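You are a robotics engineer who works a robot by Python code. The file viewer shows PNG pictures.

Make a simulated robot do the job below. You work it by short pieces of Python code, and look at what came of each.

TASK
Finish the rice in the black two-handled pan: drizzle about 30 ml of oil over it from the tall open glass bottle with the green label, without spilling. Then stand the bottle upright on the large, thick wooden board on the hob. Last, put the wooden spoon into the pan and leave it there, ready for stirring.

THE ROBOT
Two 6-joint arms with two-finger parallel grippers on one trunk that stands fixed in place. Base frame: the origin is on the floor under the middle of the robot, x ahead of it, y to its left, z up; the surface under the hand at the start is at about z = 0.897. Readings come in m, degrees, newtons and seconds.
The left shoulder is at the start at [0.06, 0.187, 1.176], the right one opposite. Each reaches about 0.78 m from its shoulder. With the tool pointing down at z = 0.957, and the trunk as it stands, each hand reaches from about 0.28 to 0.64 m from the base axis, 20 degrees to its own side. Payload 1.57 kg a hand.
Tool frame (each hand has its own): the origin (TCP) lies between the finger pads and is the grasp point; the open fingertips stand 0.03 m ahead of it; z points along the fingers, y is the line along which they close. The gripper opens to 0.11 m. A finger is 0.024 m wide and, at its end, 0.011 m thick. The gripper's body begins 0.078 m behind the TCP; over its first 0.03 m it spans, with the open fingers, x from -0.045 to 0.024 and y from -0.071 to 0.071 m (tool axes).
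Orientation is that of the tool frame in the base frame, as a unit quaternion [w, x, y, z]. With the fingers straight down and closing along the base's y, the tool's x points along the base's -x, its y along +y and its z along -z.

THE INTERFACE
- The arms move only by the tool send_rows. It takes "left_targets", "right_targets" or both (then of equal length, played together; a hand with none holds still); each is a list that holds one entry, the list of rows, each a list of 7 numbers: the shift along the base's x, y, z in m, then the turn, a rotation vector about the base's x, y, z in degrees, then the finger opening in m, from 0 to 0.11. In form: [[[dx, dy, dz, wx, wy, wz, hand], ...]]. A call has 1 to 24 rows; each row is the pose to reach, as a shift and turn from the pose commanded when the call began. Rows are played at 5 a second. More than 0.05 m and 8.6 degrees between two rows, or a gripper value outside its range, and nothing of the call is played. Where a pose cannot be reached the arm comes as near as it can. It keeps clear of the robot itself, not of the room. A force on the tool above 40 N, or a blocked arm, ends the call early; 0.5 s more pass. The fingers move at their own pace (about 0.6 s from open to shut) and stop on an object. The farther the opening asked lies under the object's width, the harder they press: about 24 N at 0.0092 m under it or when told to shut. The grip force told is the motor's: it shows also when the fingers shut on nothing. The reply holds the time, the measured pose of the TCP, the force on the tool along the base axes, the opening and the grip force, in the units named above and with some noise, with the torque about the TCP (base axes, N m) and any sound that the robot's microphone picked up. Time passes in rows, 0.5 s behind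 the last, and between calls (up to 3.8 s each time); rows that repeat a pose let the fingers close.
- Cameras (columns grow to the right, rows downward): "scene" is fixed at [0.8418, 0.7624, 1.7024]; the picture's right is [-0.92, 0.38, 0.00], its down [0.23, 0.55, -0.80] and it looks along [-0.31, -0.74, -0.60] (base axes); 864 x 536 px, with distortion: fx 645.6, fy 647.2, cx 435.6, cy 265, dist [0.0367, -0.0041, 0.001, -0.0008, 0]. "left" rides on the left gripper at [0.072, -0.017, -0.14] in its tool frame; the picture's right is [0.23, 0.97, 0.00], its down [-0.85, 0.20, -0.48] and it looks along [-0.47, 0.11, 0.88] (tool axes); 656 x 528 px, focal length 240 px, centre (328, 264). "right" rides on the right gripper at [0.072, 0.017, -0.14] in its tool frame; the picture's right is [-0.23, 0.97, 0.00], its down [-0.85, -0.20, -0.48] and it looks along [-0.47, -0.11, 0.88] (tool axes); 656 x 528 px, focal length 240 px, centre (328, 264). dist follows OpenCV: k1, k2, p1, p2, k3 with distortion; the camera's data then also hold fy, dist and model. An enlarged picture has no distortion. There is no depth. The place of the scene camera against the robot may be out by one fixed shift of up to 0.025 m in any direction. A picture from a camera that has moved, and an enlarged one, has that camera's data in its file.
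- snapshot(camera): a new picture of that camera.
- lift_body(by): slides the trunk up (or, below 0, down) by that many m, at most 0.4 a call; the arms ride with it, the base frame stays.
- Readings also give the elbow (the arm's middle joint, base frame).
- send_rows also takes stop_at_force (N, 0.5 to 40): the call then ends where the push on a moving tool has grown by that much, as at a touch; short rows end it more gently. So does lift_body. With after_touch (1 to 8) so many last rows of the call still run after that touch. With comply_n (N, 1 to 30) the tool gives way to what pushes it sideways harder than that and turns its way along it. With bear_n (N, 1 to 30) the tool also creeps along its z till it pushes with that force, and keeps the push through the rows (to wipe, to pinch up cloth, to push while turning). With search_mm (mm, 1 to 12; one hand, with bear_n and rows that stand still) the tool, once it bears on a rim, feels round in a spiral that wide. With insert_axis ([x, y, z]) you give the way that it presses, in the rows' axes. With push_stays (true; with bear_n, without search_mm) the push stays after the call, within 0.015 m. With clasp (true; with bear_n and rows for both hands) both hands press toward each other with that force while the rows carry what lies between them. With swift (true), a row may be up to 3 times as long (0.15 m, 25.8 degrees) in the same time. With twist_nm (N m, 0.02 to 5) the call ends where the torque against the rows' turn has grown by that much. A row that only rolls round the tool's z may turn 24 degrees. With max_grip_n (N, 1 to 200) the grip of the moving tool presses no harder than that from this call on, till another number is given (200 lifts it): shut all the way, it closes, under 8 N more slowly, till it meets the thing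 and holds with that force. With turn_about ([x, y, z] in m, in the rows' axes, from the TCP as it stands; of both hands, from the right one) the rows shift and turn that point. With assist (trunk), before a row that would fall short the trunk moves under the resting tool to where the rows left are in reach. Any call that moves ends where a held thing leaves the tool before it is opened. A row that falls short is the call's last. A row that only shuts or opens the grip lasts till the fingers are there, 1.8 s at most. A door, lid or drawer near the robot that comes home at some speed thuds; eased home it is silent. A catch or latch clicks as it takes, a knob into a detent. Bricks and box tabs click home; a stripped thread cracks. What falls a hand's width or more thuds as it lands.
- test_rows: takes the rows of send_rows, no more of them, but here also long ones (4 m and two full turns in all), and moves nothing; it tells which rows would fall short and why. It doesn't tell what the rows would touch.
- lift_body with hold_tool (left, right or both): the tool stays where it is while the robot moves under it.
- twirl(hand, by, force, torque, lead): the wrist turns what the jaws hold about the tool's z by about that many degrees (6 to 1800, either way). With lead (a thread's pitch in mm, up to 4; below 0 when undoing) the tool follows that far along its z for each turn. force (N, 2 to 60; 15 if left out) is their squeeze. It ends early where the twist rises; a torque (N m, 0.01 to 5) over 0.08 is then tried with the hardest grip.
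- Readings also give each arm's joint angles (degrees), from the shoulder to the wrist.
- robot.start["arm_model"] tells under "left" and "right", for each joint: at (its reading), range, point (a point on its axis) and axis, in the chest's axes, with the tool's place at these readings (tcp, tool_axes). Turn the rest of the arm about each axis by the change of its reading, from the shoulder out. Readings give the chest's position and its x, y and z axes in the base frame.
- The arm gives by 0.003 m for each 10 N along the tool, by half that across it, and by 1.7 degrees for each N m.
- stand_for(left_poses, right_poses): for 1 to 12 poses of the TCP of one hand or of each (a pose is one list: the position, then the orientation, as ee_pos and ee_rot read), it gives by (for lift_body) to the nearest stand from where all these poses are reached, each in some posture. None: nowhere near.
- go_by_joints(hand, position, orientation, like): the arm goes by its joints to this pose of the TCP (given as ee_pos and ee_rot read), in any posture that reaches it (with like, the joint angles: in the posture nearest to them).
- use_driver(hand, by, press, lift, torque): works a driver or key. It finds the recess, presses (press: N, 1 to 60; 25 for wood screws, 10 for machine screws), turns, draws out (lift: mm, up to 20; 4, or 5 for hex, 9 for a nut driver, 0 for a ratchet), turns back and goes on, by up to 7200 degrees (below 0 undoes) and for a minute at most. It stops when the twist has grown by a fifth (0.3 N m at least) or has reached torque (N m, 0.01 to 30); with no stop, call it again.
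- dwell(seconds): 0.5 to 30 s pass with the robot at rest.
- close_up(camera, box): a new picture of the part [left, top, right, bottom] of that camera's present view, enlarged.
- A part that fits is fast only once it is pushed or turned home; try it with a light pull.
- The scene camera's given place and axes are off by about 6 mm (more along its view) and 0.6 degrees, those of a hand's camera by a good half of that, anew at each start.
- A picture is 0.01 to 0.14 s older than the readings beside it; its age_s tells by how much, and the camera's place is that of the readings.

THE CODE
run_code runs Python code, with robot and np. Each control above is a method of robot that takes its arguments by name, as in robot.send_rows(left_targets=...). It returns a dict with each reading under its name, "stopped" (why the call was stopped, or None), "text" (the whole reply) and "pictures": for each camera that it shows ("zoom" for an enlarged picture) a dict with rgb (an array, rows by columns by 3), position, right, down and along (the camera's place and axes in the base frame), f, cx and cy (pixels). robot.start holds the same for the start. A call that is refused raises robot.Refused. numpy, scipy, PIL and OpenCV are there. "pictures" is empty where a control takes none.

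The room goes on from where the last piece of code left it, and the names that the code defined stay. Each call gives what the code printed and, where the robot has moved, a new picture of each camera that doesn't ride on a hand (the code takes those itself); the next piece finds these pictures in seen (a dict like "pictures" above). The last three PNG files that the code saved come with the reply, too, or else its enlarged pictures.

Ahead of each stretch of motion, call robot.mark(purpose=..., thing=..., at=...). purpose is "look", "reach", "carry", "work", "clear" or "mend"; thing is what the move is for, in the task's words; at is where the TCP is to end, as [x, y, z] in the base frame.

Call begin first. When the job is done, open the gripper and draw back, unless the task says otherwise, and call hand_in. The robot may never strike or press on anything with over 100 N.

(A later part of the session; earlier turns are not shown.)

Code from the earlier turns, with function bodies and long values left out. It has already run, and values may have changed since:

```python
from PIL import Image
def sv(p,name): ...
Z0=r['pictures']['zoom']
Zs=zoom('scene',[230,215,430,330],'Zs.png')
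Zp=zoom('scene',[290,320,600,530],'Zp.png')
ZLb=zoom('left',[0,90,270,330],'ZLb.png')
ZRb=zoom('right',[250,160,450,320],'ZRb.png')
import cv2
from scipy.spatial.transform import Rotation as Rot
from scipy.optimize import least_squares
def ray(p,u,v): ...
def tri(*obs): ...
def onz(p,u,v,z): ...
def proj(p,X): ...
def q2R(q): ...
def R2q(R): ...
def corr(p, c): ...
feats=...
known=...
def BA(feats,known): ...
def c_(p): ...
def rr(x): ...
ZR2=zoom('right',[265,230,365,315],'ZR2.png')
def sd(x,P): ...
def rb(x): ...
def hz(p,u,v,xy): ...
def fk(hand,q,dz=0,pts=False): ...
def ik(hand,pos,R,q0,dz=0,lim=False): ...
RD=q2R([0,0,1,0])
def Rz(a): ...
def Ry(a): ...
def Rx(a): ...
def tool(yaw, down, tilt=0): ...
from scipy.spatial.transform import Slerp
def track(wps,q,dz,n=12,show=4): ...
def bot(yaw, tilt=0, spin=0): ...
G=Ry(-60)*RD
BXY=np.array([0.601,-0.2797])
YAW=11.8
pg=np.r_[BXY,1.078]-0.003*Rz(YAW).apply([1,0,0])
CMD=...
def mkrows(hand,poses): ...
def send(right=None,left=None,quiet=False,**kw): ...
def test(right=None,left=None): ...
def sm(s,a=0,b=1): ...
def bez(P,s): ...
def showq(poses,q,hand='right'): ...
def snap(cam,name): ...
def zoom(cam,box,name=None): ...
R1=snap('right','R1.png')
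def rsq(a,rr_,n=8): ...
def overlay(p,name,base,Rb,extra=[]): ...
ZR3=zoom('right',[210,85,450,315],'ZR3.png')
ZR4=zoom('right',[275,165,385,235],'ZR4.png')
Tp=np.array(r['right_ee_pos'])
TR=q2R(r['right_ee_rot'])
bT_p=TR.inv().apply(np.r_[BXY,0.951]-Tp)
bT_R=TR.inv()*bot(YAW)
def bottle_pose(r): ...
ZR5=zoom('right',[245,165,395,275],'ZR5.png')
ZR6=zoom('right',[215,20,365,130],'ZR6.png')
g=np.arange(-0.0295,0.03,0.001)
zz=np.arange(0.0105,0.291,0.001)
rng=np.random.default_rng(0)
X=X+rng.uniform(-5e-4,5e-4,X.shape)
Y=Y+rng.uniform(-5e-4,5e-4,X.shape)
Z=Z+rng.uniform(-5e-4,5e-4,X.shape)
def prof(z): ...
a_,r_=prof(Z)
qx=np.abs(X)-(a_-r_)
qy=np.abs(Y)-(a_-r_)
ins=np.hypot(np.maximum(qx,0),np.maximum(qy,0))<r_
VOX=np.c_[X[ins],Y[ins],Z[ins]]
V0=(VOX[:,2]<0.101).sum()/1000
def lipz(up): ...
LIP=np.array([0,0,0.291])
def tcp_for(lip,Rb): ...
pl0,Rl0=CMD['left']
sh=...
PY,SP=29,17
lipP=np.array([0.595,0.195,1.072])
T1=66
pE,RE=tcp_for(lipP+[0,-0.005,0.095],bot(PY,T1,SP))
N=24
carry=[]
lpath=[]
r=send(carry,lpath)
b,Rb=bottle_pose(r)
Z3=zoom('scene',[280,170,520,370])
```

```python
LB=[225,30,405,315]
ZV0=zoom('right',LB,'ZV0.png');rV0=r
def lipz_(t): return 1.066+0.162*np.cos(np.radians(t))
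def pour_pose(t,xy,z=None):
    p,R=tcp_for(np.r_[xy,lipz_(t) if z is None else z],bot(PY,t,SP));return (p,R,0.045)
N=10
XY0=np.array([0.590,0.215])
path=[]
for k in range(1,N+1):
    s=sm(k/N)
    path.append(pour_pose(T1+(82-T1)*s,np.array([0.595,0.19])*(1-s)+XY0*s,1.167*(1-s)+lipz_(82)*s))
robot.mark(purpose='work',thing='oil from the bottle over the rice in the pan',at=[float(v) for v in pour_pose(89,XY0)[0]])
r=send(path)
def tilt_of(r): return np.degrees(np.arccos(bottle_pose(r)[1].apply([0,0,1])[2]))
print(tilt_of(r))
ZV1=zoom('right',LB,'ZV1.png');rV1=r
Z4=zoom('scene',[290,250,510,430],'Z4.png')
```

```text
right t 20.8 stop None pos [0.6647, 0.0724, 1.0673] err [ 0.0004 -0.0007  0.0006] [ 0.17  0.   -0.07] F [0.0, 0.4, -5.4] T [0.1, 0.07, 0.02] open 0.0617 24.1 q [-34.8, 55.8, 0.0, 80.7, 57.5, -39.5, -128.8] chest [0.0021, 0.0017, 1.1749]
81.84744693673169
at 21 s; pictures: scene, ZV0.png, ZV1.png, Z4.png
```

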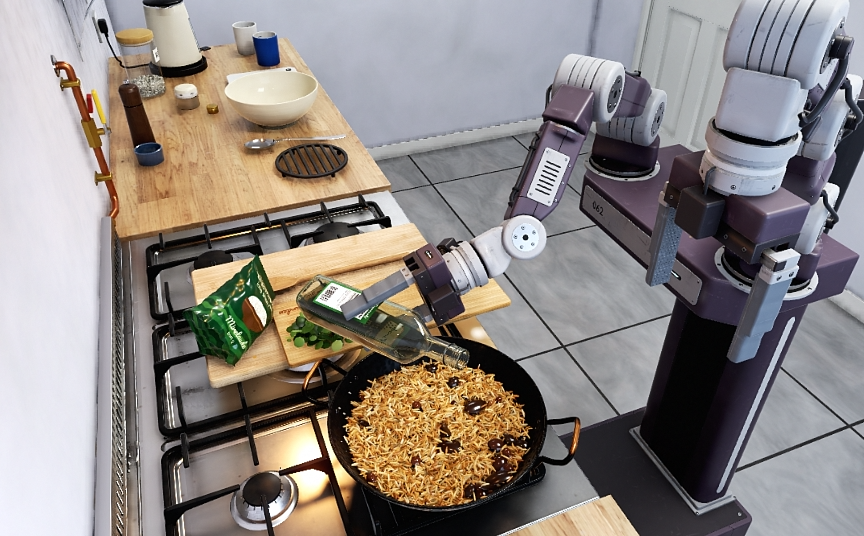

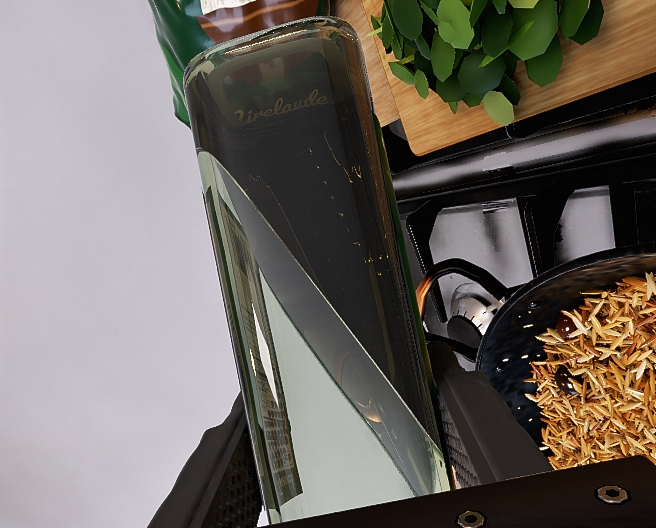

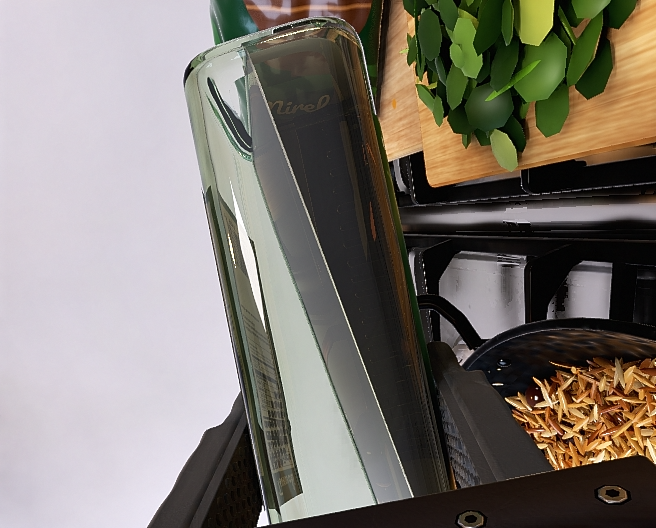

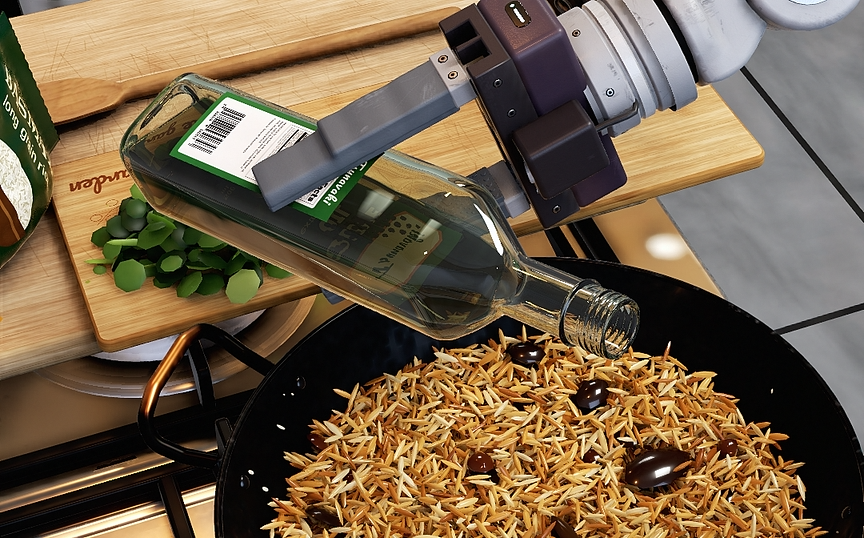

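```python
from scipy.ndimage import map_coordinates,gaussian_filter1d,gaussian_filter
ZB=0.015
VOXs=VOX[VOX[:,2]>ZB]
print('V0',(VOXs[:,2]<0.101).sum()/1000)
bq,Rq=bottle_pose(rV1)
ys=np.arange(-0.022,0.018,0.0001);zs=np.arange(0.035,0.128,0.0005)
YY,ZZ=np.meshgrid(ys,zs)
UV=proj(c_(ZV1),Rq.apply(np.c_[np.full(YY.size,-0.029),YY.ravel(),ZZ.ravel()])+bq)
def meter(z,r,dbg=None):
    im=np.asarray(z['rgb']).astype(float).mean(2)
    W=map_coordinates(im,[UV[:,1],UV[:,0]],order=1).reshape(YY.shape)
    Wg=gaussian_filter1d(W,1.5,axis=1)
    Rr=np.clip(np.minimum(Wg-np.roll(Wg,7,1),Wg-np.roll(Wg,-7,1)),0,40)*(np.roll(Wg,-12,1)<120)
    best=(-1,)
    up=bottle_pose(r)[1].inv().apply([0,0,1]);b0=-up[2]/up[1]
    for b in b0+np.arange(-0.06,0.06,0.002):
        sh_=np.round(b*(zs-0.11)/0.0001).astype(int)
        idx=np.clip(np.arange(len(ys))[None,:]+sh_[:,None],0,len(ys)-1)
        sc=np.take_along_axis(Rr,idx,1).mean(0);i=sc[20:-20].argmax()+20
        if sc[i]>best[0]: best=(sc[i],ys[i],b)
    sc,a,b=best
    pts=[]
    for j,zv in enumerate(zs):
        i=int(round((a+b*(zv-0.11)-ys[0])/0.0001))
        if 6<i<len(ys)-7:
            w=Rr[j,i-5:i+6]
            if w.sum()>10: pts.append((zv,(w*ys[i-5:i+6]).sum()/w.sum()))
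    pts=np.array(pts)
    if len(pts)>30: b,a=np.polyfit(pts[:,0]-0.11,pts[:,1],1)
    n=np.array([up[0],up[1],-b*up[1]]);n/=np.linalg.norm(n)
    lev=n@[-0.0282,a,0.11]
    if dbg: Image.fromarray(np.clip(np.r_[W,Rr*6],0,255).astype(np.uint8)).save(dbg)
    return dict(V=round((VOXs@n<lev).sum()/1000,1),tilt_seen=round(np.degrees(np.arccos(n[2])),2),tilt_arm=round(tilt_of(r),2),head=round((lev-lipz(n))*1000,2),a=round(a*1000,2),score=round(sc,1),n=len(pts))
def fmt(m): return {k:float(v) for k,v in m.items()}
import time
t=time.time();print(fmt(meter(ZV0,rV0)));print(time.time()-t)
print(fmt(meter(ZV1,rV1,'dbg.png')))
for i in range(2):
    t=time.time();rr_=robot.close_up(camera='right',box=LB);print(time.time()-t,rr_.keys(),rr_.get('clock'))
    print(fmt(meter(rr_['pictures']['zoom'],rV1)))
```

```text
V0 262.903
{'V': 285.0, 'tilt_seen': 65.93, 'tilt_arm': 66.16, 'head': -64.77, 'a': 9.55, 'score': 28.3, 'n': 161.0}
0.04263758659362793
{'V': 292.2, 'tilt_seen': 82.15, 'tilt_arm': 81.85, 'head': -14.12, 'a': 8.58, 'score': 40.0, 'n': 186.0}
0.7528505325317383 dict_keys(['stopped', 'text', '1.85 times; it has an f, cx and cy of its own', 'pictures']) None
{'V': 292.2, 'tilt_seen': 82.15, 'tilt_arm': 81.85, 'head': -14.12, 'a': 8.58, 'score': 40.0, 'n': 186.0}
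0.45905256271362305 dict_keys(['stopped', 'text', '1.85 times; it has an f, cx and cy of its own', 'pictures']) None
{'V': 292.2, 'tilt_seen': 82.15, 'tilt_arm': 81.85, 'head': -14.12, 'a': 8.58, 'score': 40.0, 'n': 186.0}
at 21 s; pictures: dbg.png
```

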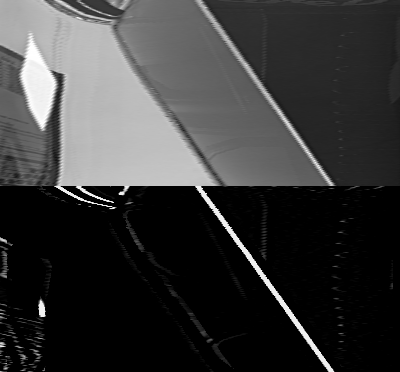

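```python
def lines(p,name,r,segs):
    b,Rb=bottle_pose(r);im=np.ascontiguousarray(p['rgb']).astype(np.uint8).copy()
    for P,col in segs:
        for q in proj(c_(p),Rb.apply(P)+b): cv2.circle(im,tuple(int(v) for v in np.round(q*8)),8,col,-1,cv2.LINE_AA,3)
    Image.fromarray(im).save(name)
def contour(n,V):
    h=np.sort(VOXs@n);lev=h[int(V*1000)];P=[]
    for z in np.arange(0.016,0.291,0.004):
        a,rr_=prof(z);Q=rsq(a,rr_,12);Q=np.r_[Q,Q[:1]];f=Q@n[:2]+z*n[2]-lev
        for i in np.where(f[:-1]*f[1:]<0)[0]:
            w=f[i]/(f[i]-f[i+1]);P.append(np.r_[Q[i]*(1-w)+Q[i+1]*w,z])
    return np.array(P)
n1=bottle_pose(rV1)[1].inv().apply([0,0,1])
ring=np.concatenate([np.c_[rsq(.0312,.015,6),np.full(24,z)] for z in (0.033,0.08,0.125)])
lines(ZV1,'o1.png',rV1,[(ring,(255,0,0)),(contour(n1,263),(0,255,255)),(contour(n1,292),(255,255,0))])
Z5=zoom('scene',[345,295,475,375],'Z5.png')
lines(Z5,'o2.png',rV1,[(contour(n1,263),(0,255,255)),(contour(n1,292),(255,255,0)),(np.c_[rsq(.0107,.0107,6),np.full(24,0.291)],(255,0,0)),(np.c_[rsq(.0312,.015,6),np.full(24,0.19)],(255,0,0))])
```

```text
at 21 s; pictures: o1.png, Z5.png, o2.png
```

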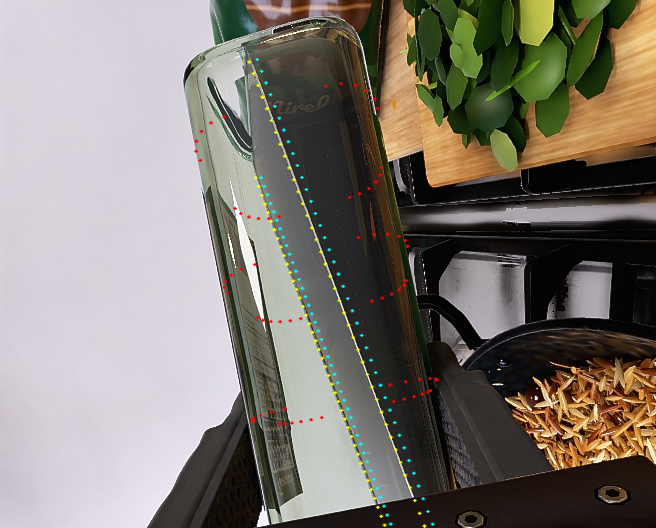

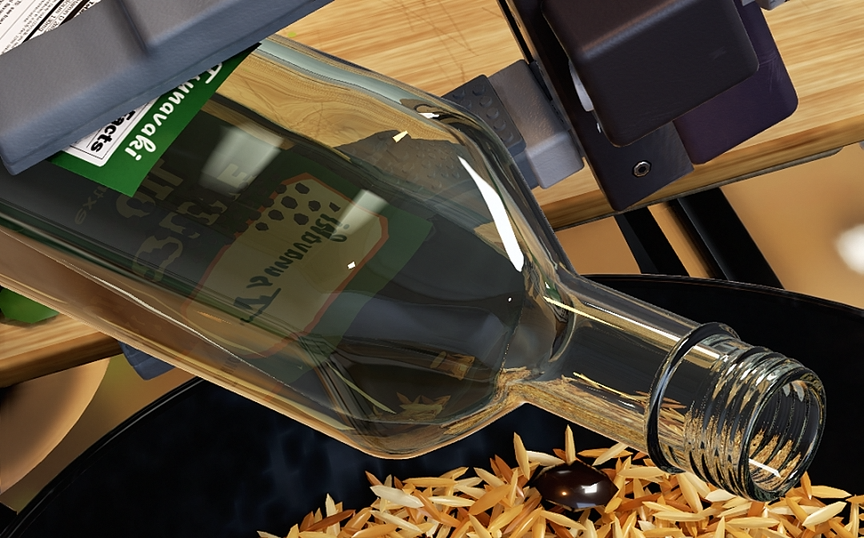

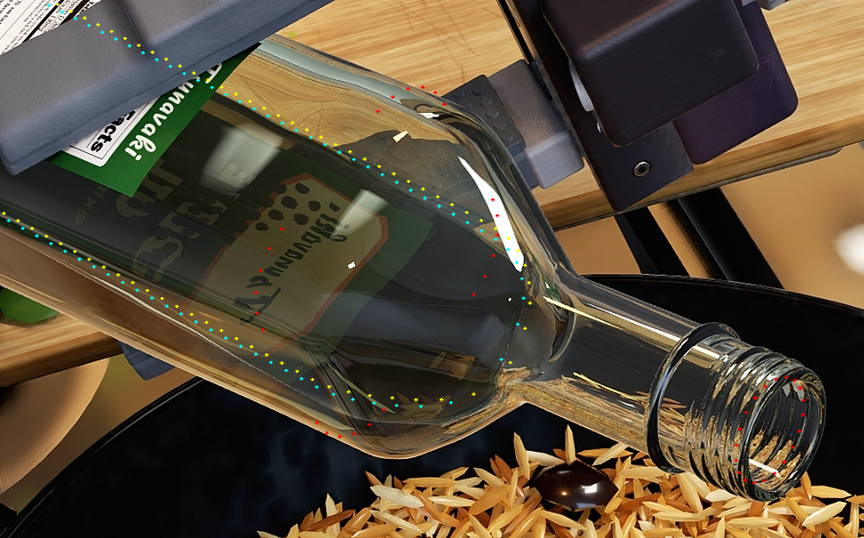

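```python
DIR=Rz(PY).apply([1,0,0])[:2]
cur=dict(t=82.0,d=0.0);log=[];shots=[]
def go(t,d,n):
    ps=[pour_pose(cur['t']+(t-cur['t'])*k/n,XY0+DIR*(cur['d']+(d-cur['d'])*k/n)) for k in range(1,n+1)]
    r=send(ps,quiet=True);cur.update(t=t,d=d);return r
def meas(r,pic=True):
    z=zoom('right',LB);m=fmt(meter(z,r));m['clock']=r['clock'];m['cmd']=round(cur['t'],2);log.append(m);print(m,r['stopped'])
    return m
def tipback():
    ts=[cur['t']-3.5,cur['t']-5.5,82.0]
    r=send([pour_pose(max(t,82.0),XY0+DIR*cur['d']) for t in ts]);cur['t']=82.0;return r
try:
    r=go(86.0,0,5);m=meas(r);Vb=m['V'] if abs(m['V']-292.2)<4 else 292.2
    prev=m;rate=0;poured=Vb-m['V']
    for it in range(30):
        if m['score']<10 or r['stopped']: print('meter/stop');break
        left=30-poured
        if left<=rate*0.95+0.7: break
        if poured<1.5: dt=0.7 if m['head']<0 else 0.5
        elif rate<1.5: dt=min(0.4,left/37)
        elif rate<3.5: dt=min(0.25,left/50)
        elif rate>7: dt=-0.2
        else: dt=0.05
        if cur['t']+dt>93: print('max tilt');break
        r=go(cur['t']+dt,min(0.04,cur['d']+(0.005 if poured>1.5 else 0)),2);m=meas(r)
        rate=max(0,(prev['V']-m['V'])/(m['clock']-prev['clock']));poured=Vb-m['V'];prev=m
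        print('   poured',round(poured,1),'rate',round(rate,1))
        if 1.5<poured<18 and rate<6: shots.append(zoom('scene',[370,325,530,450]))
finally:
    r=tipback()
m=meas(r);print('poured',292.2-m['V'])
if shots: sv(shots[0],'s0.png');sv(shots[-1],'s1.png')
Z6=zoom('scene',[290,250,560,520],'Z6.png')
```

```text
{'V': 288.3, 'tilt_seen': 86.06, 'tilt_arm': 85.81, 'head': -2.52, 'a': 9.39, 'score': 16.1, 'n': 182.0, 'clock': 22.1, 'cmd': 86.0} None
{'V': 287.9, 'tilt_seen': 86.27, 'tilt_arm': 86.54, 'head': -1.91, 'a': 9.57, 'score': 15.0, 'n': 175.0, 'clock': 23.0, 'cmd': 86.7} None
   poured 0.4 rate 0.4
{'V': 290.9, 'tilt_seen': 87.11, 'tilt_arm': 87.28, 'head': 0.8, 'a': 9.6, 'score': 21.4, 'n': 181.0, 'clock': 24.0, 'cmd': 87.4} None
   poured -2.6 rate 0
{'V': 291.9, 'tilt_seen': 87.87, 'tilt_arm': 87.82, 'head': 3.02, 'a': 9.55, 'score': 20.6, 'n': 181.0, 'clock': 25.1, 'cmd': 87.9} None
   poured -3.6 rate 0
{'V': 292.9, 'tilt_seen': 88.27, 'tilt_arm': 88.41, 'head': 4.25, 'a': 9.7, 'score': 18.9, 'n': 185.0, 'clock': 26.1, 'cmd': 88.4} None
   poured -4.6 rate 0
{'V': 293.3, 'tilt_seen': 88.76, 'tilt_arm': 88.71, 'head': 5.66, 'a': 9.8, 'score': 20.9, 'n': 180.0, 'clock': 27.1, 'cmd': 88.9} None
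   poured -5.0 rate 0
{'V': 292.5, 'tilt_seen': 88.99, 'tilt_arm': 89.56, 'head': 6.25, 'a': 10.1, 'score': 22.1, 'n': 184.0, 'clock': 28.2, 'cmd': 89.4} None
   poured -4.2 rate 0.7
{'V': 294.1, 'tilt_seen': 89.7, 'tilt_arm': 89.8, 'head': 8.35, 'a': 10.07, 'score': 22.1, 'n': 177.0, 'clock': 29.1, 'cmd': 89.9} None
   poured -5.8 rate 0
{'V': 291.1, 'tilt_seen': 90.51, 'tilt_arm': 90.47, 'head': 10.38, 'a': 10.76, 'score': 22.2, 'n': 186.0, 'clock': 30.2, 'cmd': 90.4} None
   poured -2.8 rate 2.7
{'V': 291.8, 'tilt_seen': 90.59, 'tilt_arm': 90.62, 'head': 10.64, 'a': 10.67, 'score': 19.8, 'n': 183.0, 'clock': 31.1, 'cmd': 90.9} None
   poured -3.5 rate 0
{'V': 291.0, 'tilt_seen': 91.95, 'tilt_arm': 91.51, 'head': 14.37, 'a': 11.35, 'score': 25.3, 'n': 185.0, 'clock': 32.2, 'cmd': 91.4} None
   poured -2.7 rate 0.7
{'V': 285.2, 'tilt_seen': 91.95, 'tilt_arm': 91.94, 'head': 13.92, 'a': 11.7, 'score': 26.0, 'n': 184.0, 'clock': 33.3, 'cmd': 91.9} None
   poured 3.1 rate 5.3
{'V': 281.0, 'tilt_seen': 92.43, 'tilt_arm': 91.94, 'head': 14.93, 'a': 12.22, 'score': 27.3, 'n': 184.0, 'clock': 34.6, 'cmd': 91.95} None
   poured 7.3 rate 3.2
{'V': 261.7, 'tilt_seen': 92.2, 'tilt_arm': 91.94, 'head': 12.87, 'a': 13.63, 'score': 36.1, 'n': 186.0, 'clock': 36.0, 'cmd': 92.2} None
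   poured 26.6 rate 13.8
right t 37.5 stop None pos [0.6724, 0.0764, 1.0684] err [-0.0007 -0.0016  0.0017] [-0.01  0.18 -0.1 ] F [-0.5, 0.1, -5.7] T [0.13, 0.03, -0.01] open 0.0617 23.9 q [-34.6, 57.5, 0.0, 76.9, 59.5, -38.3, -131.8] chest [0.0034, 0.0011, 1.1745]
{'V': 269.2, 'tilt_seen': 81.26, 'tilt_arm': 81.92, 'head': -18.84, 'a': 10.73, 'score': 18.5, 'n': 181.0, 'clock': 37.5, 'cmd': 82.0} None
poured 23.0
at 38 s; pictures: scene, s0.png, s1.png, Z6.png
```

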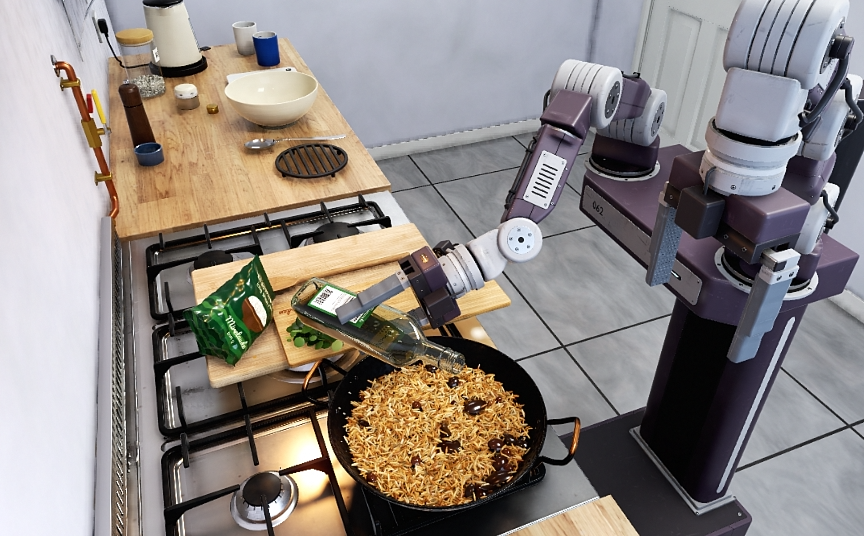

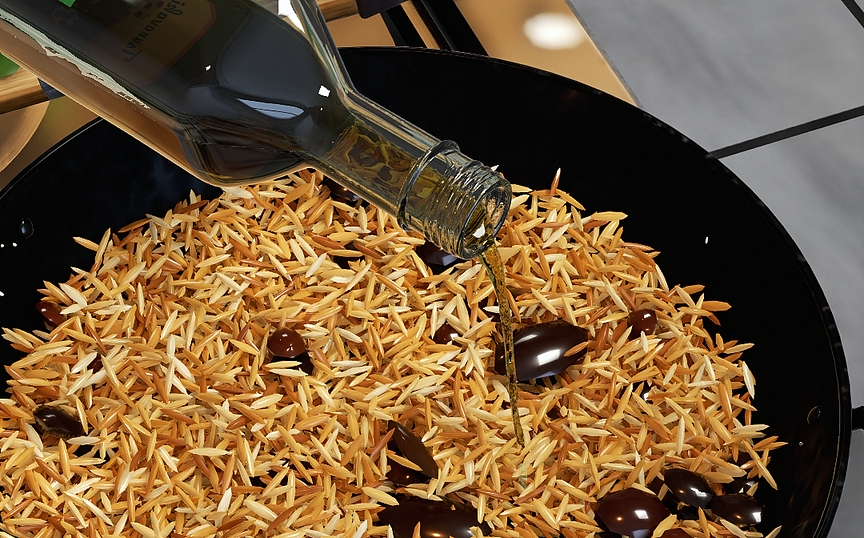

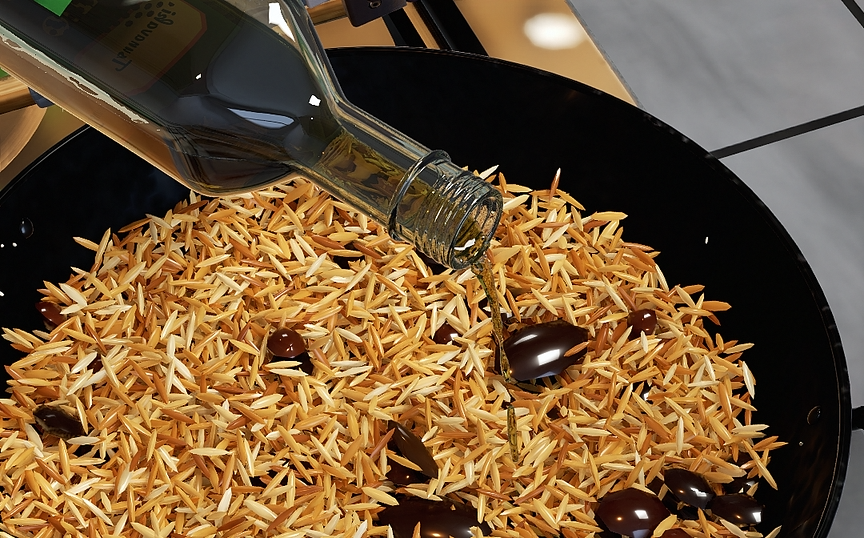

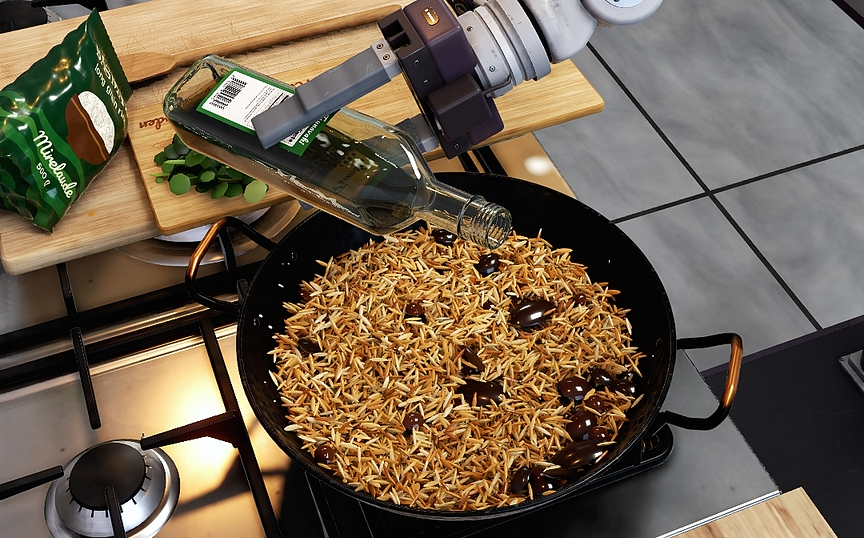

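```python
r=robot.dwell(seconds=0.5)
ZV2=zoom('right',LB,'ZV2.png');rV2=r
print(fmt(meter(ZV2,r,'dbg.png')))
print(bottle_pose(rV1)[1].inv().apply([0,0,1]),bottle_pose(r)[1].inv().apply([0,0,1]),r['right_mean force'])
a=np.asarray(ZV1['rgb']).mean(2);b=np.asarray(ZV2['rgb']).mean(2)
Image.fromarray(np.dstack([a,b,b]).astype(np.uint8)[:,150:500]).resize((700,1056)).save('cmp.png')
```

```text
{'V': 260.8, 'tilt_seen': 82.4, 'tilt_arm': 82.07, 'head': -16.05, 'a': 11.54, 'score': 40.0, 'n': 186.0}
[-0.288  -0.9471  0.1418] [-0.2915 -0.9466  0.1379] [-0.2, -0.36, -5.63]
at 41 s; pictures: scene, ZV2.png, dbg.png, cmp.png
```

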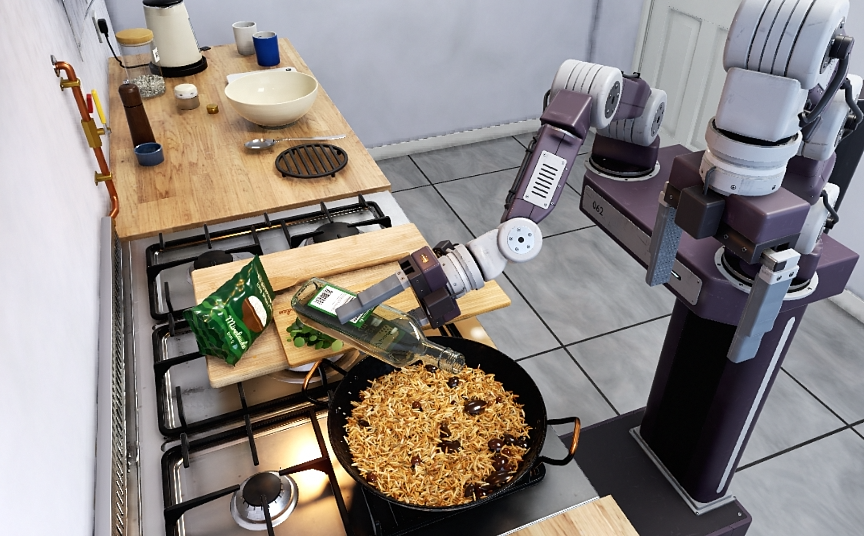

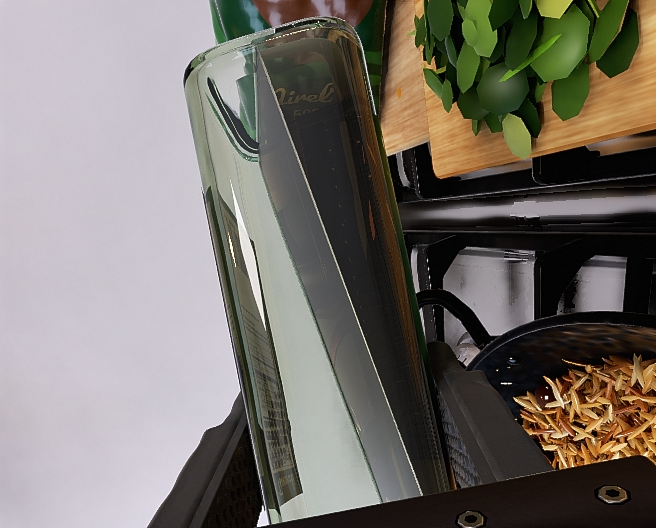

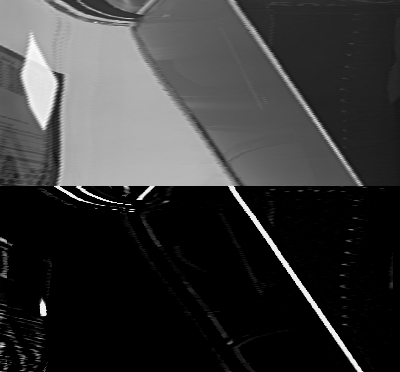

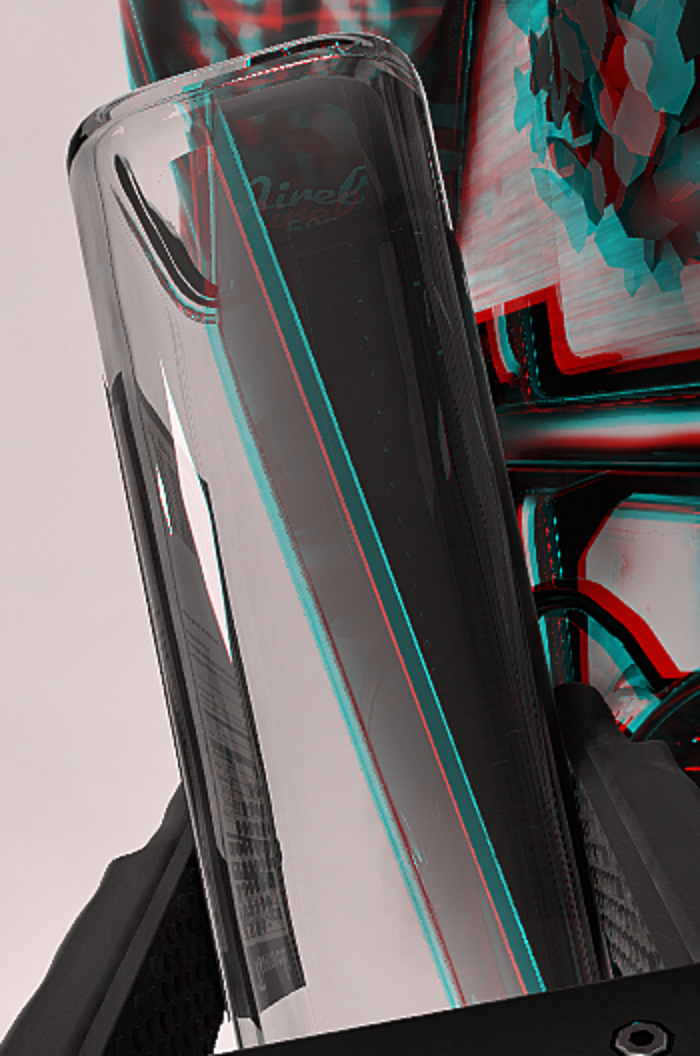

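```python
PXY=np.array([0.678,-0.264]);PYAW=1.0
pD,RDn=tcp_for(np.r_[PXY,0.951+0.291],bot(PYAW));print(pD)
ps=CMD['right'][0];pH=pD+[0,0,0.014]
N=24;path=[]
for k in range(1,N+1):
    s=k/N
    w=sm(s,0.12,0.90);t=1-sm(s,0,0.78)
    p=ps*(1-w)+pH*w;p[2]=ps[2]+(1.158-ps[2])*sm(s,0,0.42)+(pH[2]-1.158)*sm(s,0.68,1)
    path.append((p,bot(PY+(PYAW-PY)*w,82*t,SP*t)*bT_R.inv(),0.045))
showq(path[1::2],np.array(r['right_joint angles']))
for p,R,o in path[1::2]:
    Rb=R*bT_R;b=p+R.apply(bT_p);P=Rb.apply(np.c_[rsq(.031,.015),np.zeros(32)])+b
    print(b.round(3),P[:,2].min().round(3),P[:,0].max().round(3),(b+Rb.apply(LIP)).round(3))
    assert P[:,0].max()<0.775
robot.mark(purpose='carry',thing='bottle, to stand upright on the large thick wooden board',at=[float(v) for v in pD])
r=send(path)
```

```text
[ 0.6742 -0.2636  1.0804]
   [0.673 0.078 1.076] [ -34.   57.   76.   61.  -36. -131.] 0.0
   [0.673 0.074 1.098] [ -33.   52.   78.   63.  -31. -128.] 0.0
   [0.673 0.053 1.125] [ -30.   46.   81.   65.  -25. -122.] 0.0
   [0.673 0.015 1.148] [ -24.   40.   85.   66.  -18. -113.] 0.0
   [ 0.673 -0.033  1.158] [-18.  36.  89.  58. -12. -94.] 0.0
   [ 0.674 -0.086  1.158] [-11.  33.  92.  25.  -7. -50.] 0.0
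   [ 0.674 -0.14   1.158] [ -3.  32.  94. -25.  -7.   9.] 0.0
   [ 0.674 -0.19   1.158] [  3.  32.  94. -53. -10.  43.] 0.0
   [ 0.674 -0.231  1.15 ] [  8.  34.  93. -58. -12.  51.] 0.0
   [ 0.674 -0.257  1.128] [ 11.  36.  94. -48. -15.  41.] 0.0
   [ 0.674 -0.264  1.105] [ 11.  39.  95. -40. -17.  32.] 0.0
   [ 0.674 -0.264  1.094] [ 11.  40.  95. -37. -19.  29.] 0.0
[ 0.738 -0.031  1.052] 1.017 0.769 [0.599 0.219 1.105]
[ 0.736 -0.032  1.059] 1.026 0.768 [0.602 0.211 1.147]
[ 0.728 -0.047  1.064] 1.034 0.762 [0.612 0.182 1.2  ]
[ 0.717 -0.074  1.064] 1.039 0.751 [0.627 0.13  1.252]
[ 0.703 -0.104  1.054] 1.035 0.739 [0.644 0.06  1.287]
[ 0.691 -0.136  1.04 ] 1.027 0.727 [ 0.66  -0.022  1.306]
[ 0.683 -0.169  1.032] 1.025 0.717 [ 0.671 -0.104  1.316]
[ 0.679 -0.201  1.029] 1.027 0.712 [ 0.676 -0.177  1.319]
[ 0.678 -0.232  1.021] 1.021 0.71 [ 0.678 -0.23   1.312]
[ 0.678 -0.257  0.999] 0.999 0.709 [ 0.678 -0.257  1.29 ]
[ 0.678 -0.264  0.976] 0.976 0.709 [ 0.678 -0.264  1.267]
[ 0.678 -0.264  0.965] 0.965 0.709 [ 0.678 -0.264  1.256]
right t 46.8 stop None pos [0.6731, -0.2644, 1.0965] err [-0.0011 -0.0008  0.0021] [-0.14  0.11 -0.17] F [0.2, 0.0, -4.7] T [0.02, 0.04, 0.0] open 0.0617 23.6 q [11.4, 39.6, 0.0, 95.7, -36.2, -18.3, 28.6] chest [0.0027, 0.0007, 1.1748]
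at 47 s; pictures: scene
```

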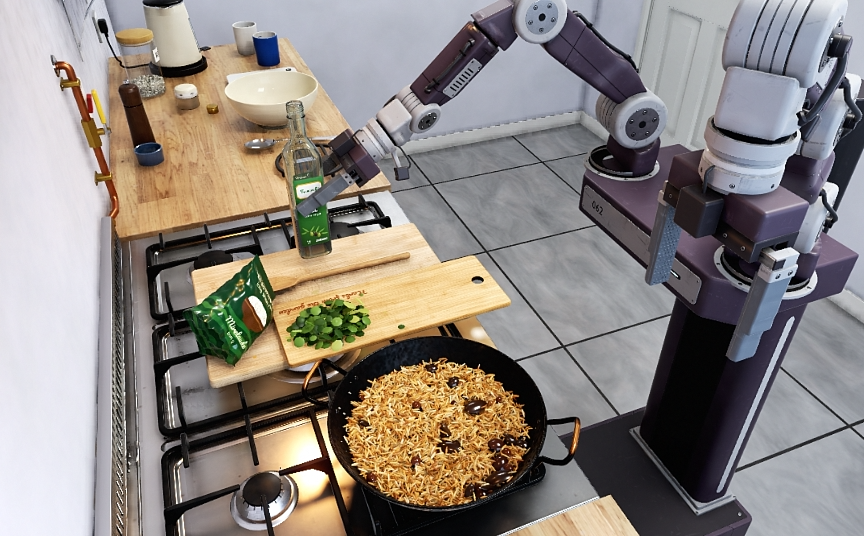

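```python
b,Rb=bottle_pose(r)
Z7=zoom('scene',[220,90,400,280]);overlay(Z7,'Z7.png',b,Rb)
R4=snap('right','R4.png')
ZR7=zoom('right',[245,165,395,275]);overlay(ZR7,'ZR7.png',b,Rb,[(0.0282,0.012,0.101),(0.0282,0.012,0.091)])
```

```text
at 47 s; pictures: Z7.png, R4.png, ZR7.png
```

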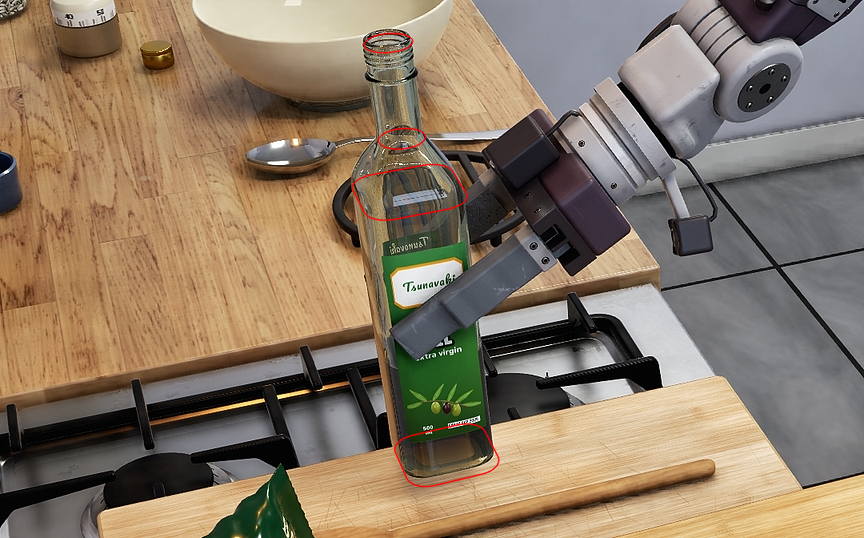

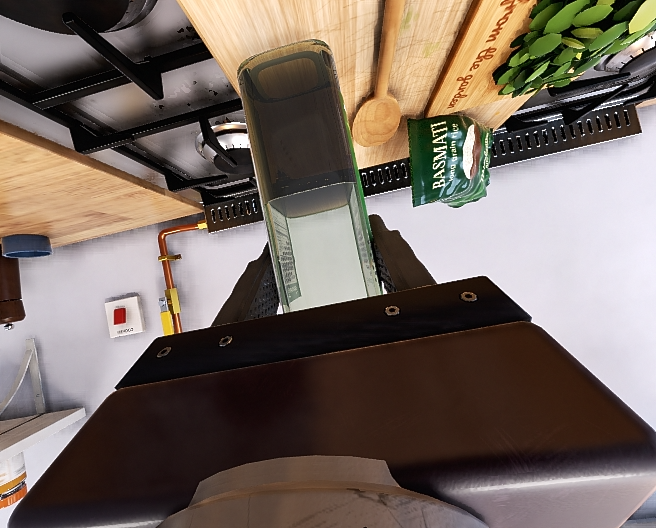

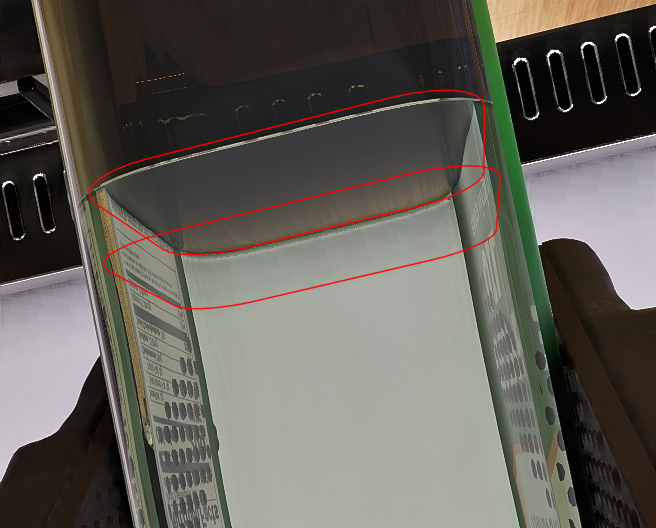

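```python
path=[(pH+[0,0.001*k/5,-0.0036*k],RDn,0.045) for k in range(1,6)]
r=send(path,stop_at_force=5)
print(r['text'])
ZR8=zoom('right',[310,0,510,210],'ZR8.png')
```

```text
right t 48.1 stop None pos [0.6734, -0.263, 1.0788] err [-0.0008 -0.0004  0.0024] [-0.24  0.27 -0.23] F [-0.1, 0.4, -3.4] T [-0.1, 0.0, 0.01] open 0.0617 24.5 q [11.1, 41.7, 0.0, 96.4, -30.9, -20.6, 23.2] chest [0.0026, 0.0007, 1.1748]
clock: 48.1
left_ee_pos: [0.4154, 0.3908, 1.2778]
left_ee_rot: [-0.001, 0.0, 1.0, 0.0]
left_contact_force: [0.6, 0.5, -0.1]
left_torque: [-0.02, 0.0, 0.02]
left_opening: 0.1101
left_gripper_force: 0.1
left_joint angles: [29.9, 34.6, 0.0, 31.7, 0.0, 113.6, -29.9]
left_elbow: [0.2255, 0.2818, 1.3897]
right_ee_pos: [0.6734, -0.263, 1.0788]
right_ee_rot: [0.5, -0.007, 0.866, 0.004]
right_contact_force: [-0.1, 0.4, -3.4]
right_torque: [-0.1, 0.0, 0.01]
right_opening: 0.0617
right_gripper_force: 24.5
right_joint angles: [11.1, 41.7, 0.0, 96.4, -30.9, -20.6, 23.2]
right_elbow: [0.2737, -0.231, 1.368]
right joints allow a turn about the tool's z of: [150.0, -200.0]
trunk travel left (down, up): [-0.704, 0.286]
chest position: [0.0026, 0.0007, 1.1748]
chest axes: [[1.0, 0.0, -0.0024], [0.0, 1.0, -0.0001], [0.0024, 0.0001, 1.0]]
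at 48 s; pictures: scene, ZR8.png
```

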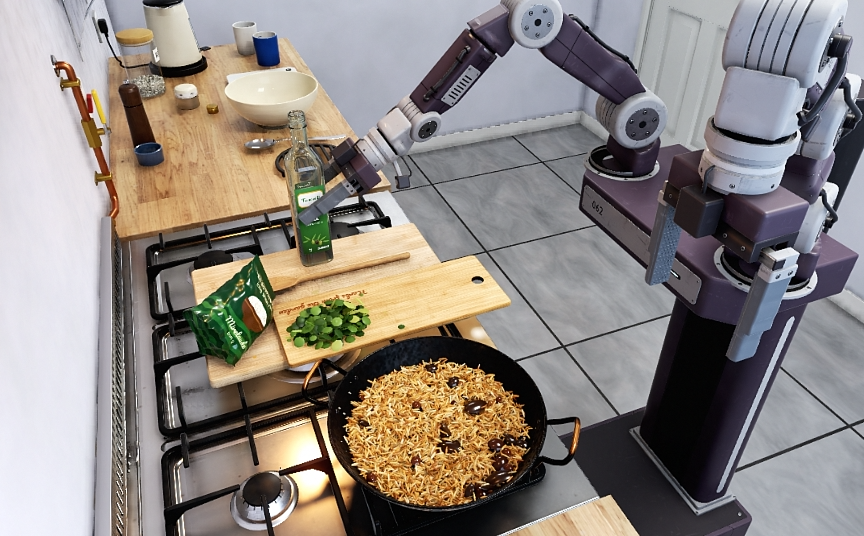

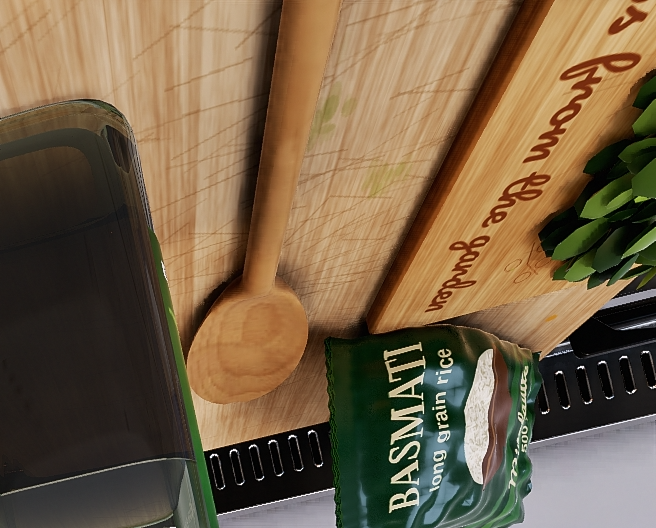

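```python
R5=snap('right','R5.png')
feats2=dict(feats)
feats2['stain1']=[(Zs,418,303),(ZR8,325,113),(ZR2,607,309)]
feats2['stain2']=[(Zs,368,355),(ZR8,385,180)]
feats2['bagtop']=[(Zs,115,187),(ZR4,590,401),(R4,414,207)]
feats2['baglow']=[(Zs,197,372),(ZR4,571,110),(ZR8,325,339),(R4,408,118.5)]
feats2['leaf']=feats['leaf']+[(ZR3,575,84)]
CC,PP=BA(feats2,known)
# handle edges -> cylinder
he=[(ZR8,282,0),(ZR8,263,140),(ZR8,245,265),(ZR8,342,0),(ZR8,307,140),(ZR8,277,265),
(ZR2,486,0),(ZR2,540,230),(ZR2,583,425),(ZR2,520,0),(ZR2,568,230),(ZR2,610,422),
(Zs,750,183),(Zs,600,218),(Zs,330,280),(Zs,755,211),(Zs,600,245),(Zs,330,306),
(ZLb,311,170),(ZLb,329,170),(ZLb,336,380),(ZLb,350,380),
(ZR3,455,5),(ZR3,487,5),(ZR3,388,175),(ZR3,405,175)]
def rh(x):
    A=np.array([0.52,x[0],x[1]]);Bp=np.array([0.72,x[2],x[3]]);a=(Bp-A)/np.linalg.norm(Bp-A);out=[]
    for p,u,v in he:
        o,d=ray(c_(p),u,v);n=np.cross(a,d);n/=np.linalg.norm(n)
        t=np.linalg.lstsq(np.c_[a,-d],o-A,rcond=None)[0][0]/0.2
        out.append(abs(n@(o-A))-(x[4]*(1-t)+x[5]*t))
    return out
s=least_squares(rh,[-0.195,0.96,-0.197,0.96,0.007,0.005]);print(s.x,s.fun.round(4))
print('bowl',[onz(c_(ZR8),*uv,0.965).round(3) for uv in [(187,365),(309,325),(225,404),(258,290)]])
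```

```text
cost 17.88040863539055 124 1.8789637235337984
{'scene': array([-0.0046,  0.0115,  0.0282,  0.001 , -0.0055, -0.0001]), 'left': array([-0.0016, -0.0002,  0.    ,  0.0004, -0.0018,  0.0022]), 'right': array([ 0.0022,  0.0015,  0.0014, -0.0022,  0.0019,  0.0072])}
tip [ 0.5103 -0.1927  0.9623]
hole [ 0.4273 -0.0701  0.9648]
corner [ 0.4646 -0.304   0.9552]
obig [0.5508 0.183  0.953 ]
ored [0.6639 0.2401 0.957 ]
ored2 [0.6295 0.1524 0.9585]
ored3 [0.7268 0.2465 0.963 ]
oblk [0.5817 0.0934 0.9586]
leaf [ 0.6321 -0.1071  0.9679]
lab_olive [ 0.5939 -0.2463  1.0097]
lab_tl [ 0.6192 -0.2459  1.1206]
lab_bl [ 0.62   -0.2445  0.9876]
H [ 0.6218 -0.1201  0.9666]
stain1 [ 0.6751 -0.1813  0.9567]
stain2 [ 0.7034 -0.1569  0.9578]
bagtop [ 0.7864 -0.1682  1.0564]
baglow [ 0.7709 -0.16    0.9681]
[-0.1932  0.9625 -0.1939  0.965   0.006   0.0053] [ 0.0007  0.0003  0.0001 -0.0002 -0.0005 -0.0005  0.0004 -0.0003  0.0002
 -0.0009 -0.0008  0.0001  0.     -0.0004 -0.0006  0.0004  0.0001  0.0005
 -0.0003 -0.      0.0005 -0.0001 -0.0005  0.0015 -0.0008  0.0011]
bowl [array([ 0.769, -0.218,  0.965]), array([ 0.762, -0.169,  0.965]), array([ 0.817, -0.199,  0.965]), array([ 0.73 , -0.193,  0.965])]
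at 48 s; pictures: R5.png
```

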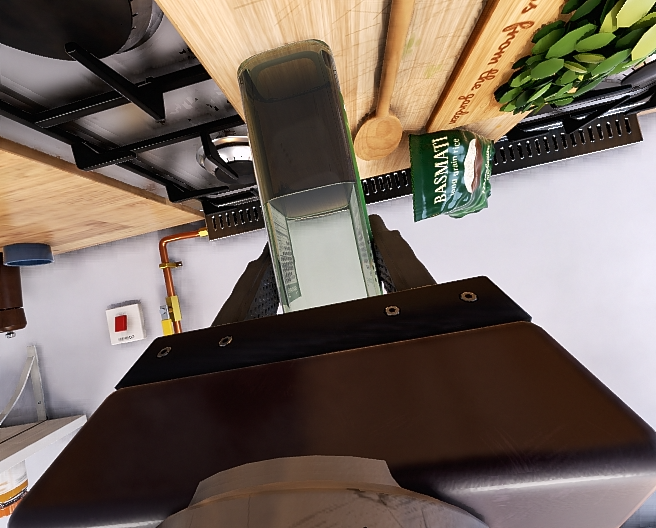

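```python
ps,Rs=CMD['right']
pb=np.array([0.595,-0.264,1.088])
path=[(ps+[0,0,-0.0008],Rs,0.060),(ps+[0,0,-0.0008],Rs,0.075),(ps+[0,0,-0.0008],Rs,0.092)]
for k in range(1,7):
    w=sm(k/6);path.append((ps*(1-w)+pb*w,Rs,0.092))
robot.mark(purpose='clear',thing='bottle standing on the thick wooden board',at=[float(v) for v in pb])
r=send(path)
DOWN=70;SY=-0.5
Rsp=Rz(SY)*Ry(-(90-DOWN))*RD
tipc=np.array([0.605,-0.194,0.9565+0.0015+0.012*np.cos(np.radians(DOWN))])
psp=tipc-0.03*Rsp.apply([0,0,1]);print(psp)
pa=psp+[0,0,0.028]
N=16;path=[]
for k in range(1,N+1):
    s=k/N;w=sm(s,0,0.6);v=sm(s,0.25,1)
    p=pb*(1-w)+pa*w;p[2]=pb[2]*(1-v)+pa[2]*v
    az=np.degrees(np.arctan2(pa[1]+0.187,pa[0]-0.061))
    path.append((p,Slerp([0,1],Rot.concatenate([Rs,Rz(az)*Ry(-60)*RD]))(w)*Ry((DOWN-30)*v),0.092+(0.036-0.092)*sm(s,0,0.7)))
showq(path,np.array(r['right_joint angles']));test(path)
print((path[-1][1]*Rsp.inv()).as_rotvec(degrees=True))
```

```text
right t 51.3 stop None pos [0.5948, -0.2637, 1.0902] err [-0.0002  0.0003  0.0022] [-0.18  0.11 -0.33] F [0.4, 0.2, 0.3] T [-0.01, 0.03, 0.0] open 0.0916 0.2 q [14.0, 29.6, 0.0, 118.4, -26.6, -30.2, 16.0] chest [0.0025, -0.0002, 1.1755]
[ 0.5947 -0.1939  0.9903]
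   [ 0.595 -0.262  1.088] [ 14.  30. 118. -26. -31.  16.] 0.0
   [ 0.595 -0.256  1.088] [ 13.  30. 119. -24. -30.  14.] 0.0
   [ 0.595 -0.248  1.088] [ 11.  30. 119. -21. -30.  13.] 0.0
   [ 0.595 -0.238  1.088] [  9.  29. 120. -17. -30.  10.] 0.0
   [ 0.595 -0.227  1.087] [  7.  29. 120. -13. -29.   8.] 0.0
   [ 0.595 -0.216  1.083] [  5.  29. 118. -10. -25.   6.] 0.0
   [ 0.595 -0.207  1.077] [  3.  29. 116.  -7. -19.   5.] 0.0
   [ 0.595 -0.199  1.07 ] [  2.  30. 113.  -4. -12.   3.] 0.0
   [ 0.595 -0.195  1.062] [  1.  31. 109.  -2.  -5.   2.] 0.0
   [ 0.595 -0.194  1.053] [  1.  32. 104.   0.   3.  -0.] 0.0
   [ 0.595 -0.194  1.045] [ 1. 34. 99.  0. 11. -0.] 0.0
   [ 0.595 -0.194  1.036] [ 1. 37. 94.  0. 19. -0.] 0.0
   [ 0.595 -0.194  1.029] [ 1. 39. 88.  0. 26. -0.] 0.0
   [ 0.595 -0.194  1.023] [ 1. 42. 84.  0. 31. -0.] 0.0
   [ 0.595 -0.194  1.02 ] [ 1. 43. 81.  0. 35. -0.] 0.0
   [ 0.595 -0.194  1.018] [ 1. 44. 79.  0. 37. -0.] 0.0
every row is in reach
[-0.      0.     -0.2418]
at 51 s; pictures: scene
```

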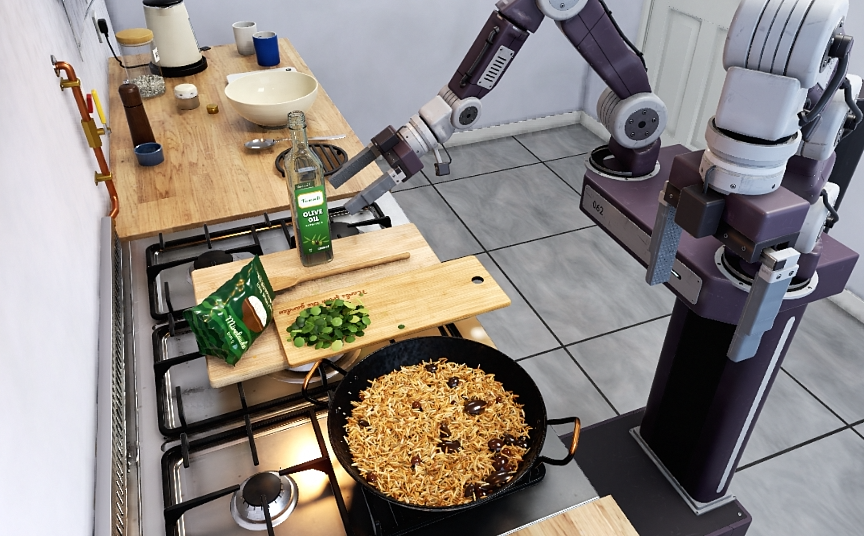

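```python
robot.mark(purpose='reach',thing='wooden spoon',at=[float(v) for v in psp])
r=send(path)
R6=snap('right','R6.png')
ZR9=zoom('right',[230,70,450,300],'ZR9.png')
Z8=zoom('scene',[290,200,430,300],'Z8.png')
print(proj(c_(ZR9),[[0.5103,-0.193,0.9625],[0.56,-0.1934,0.963],[0.605,-0.1936,0.9635]]))
```

```text
right t 55.4 stop None pos [0.5953, -0.1939, 1.0192] err [0.0006 0.     0.0009] [-0.11 -0.15  0.03] F [-0.3, -0.4, 0.1] T [0.0, 0.0, 0.0] open 0.0379 0.0 q [0.7, 43.5, 0.0, 80.0, -0.2, 36.3, 0.1] chest [0.0027, 0.0001, 1.1755]
[[195.4341  28.6205]
 [253.8455 221.6934]
 [289.0438 336.5756]]
at 55 s; pictures: scene, R6.png, ZR9.png, Z8.png
```

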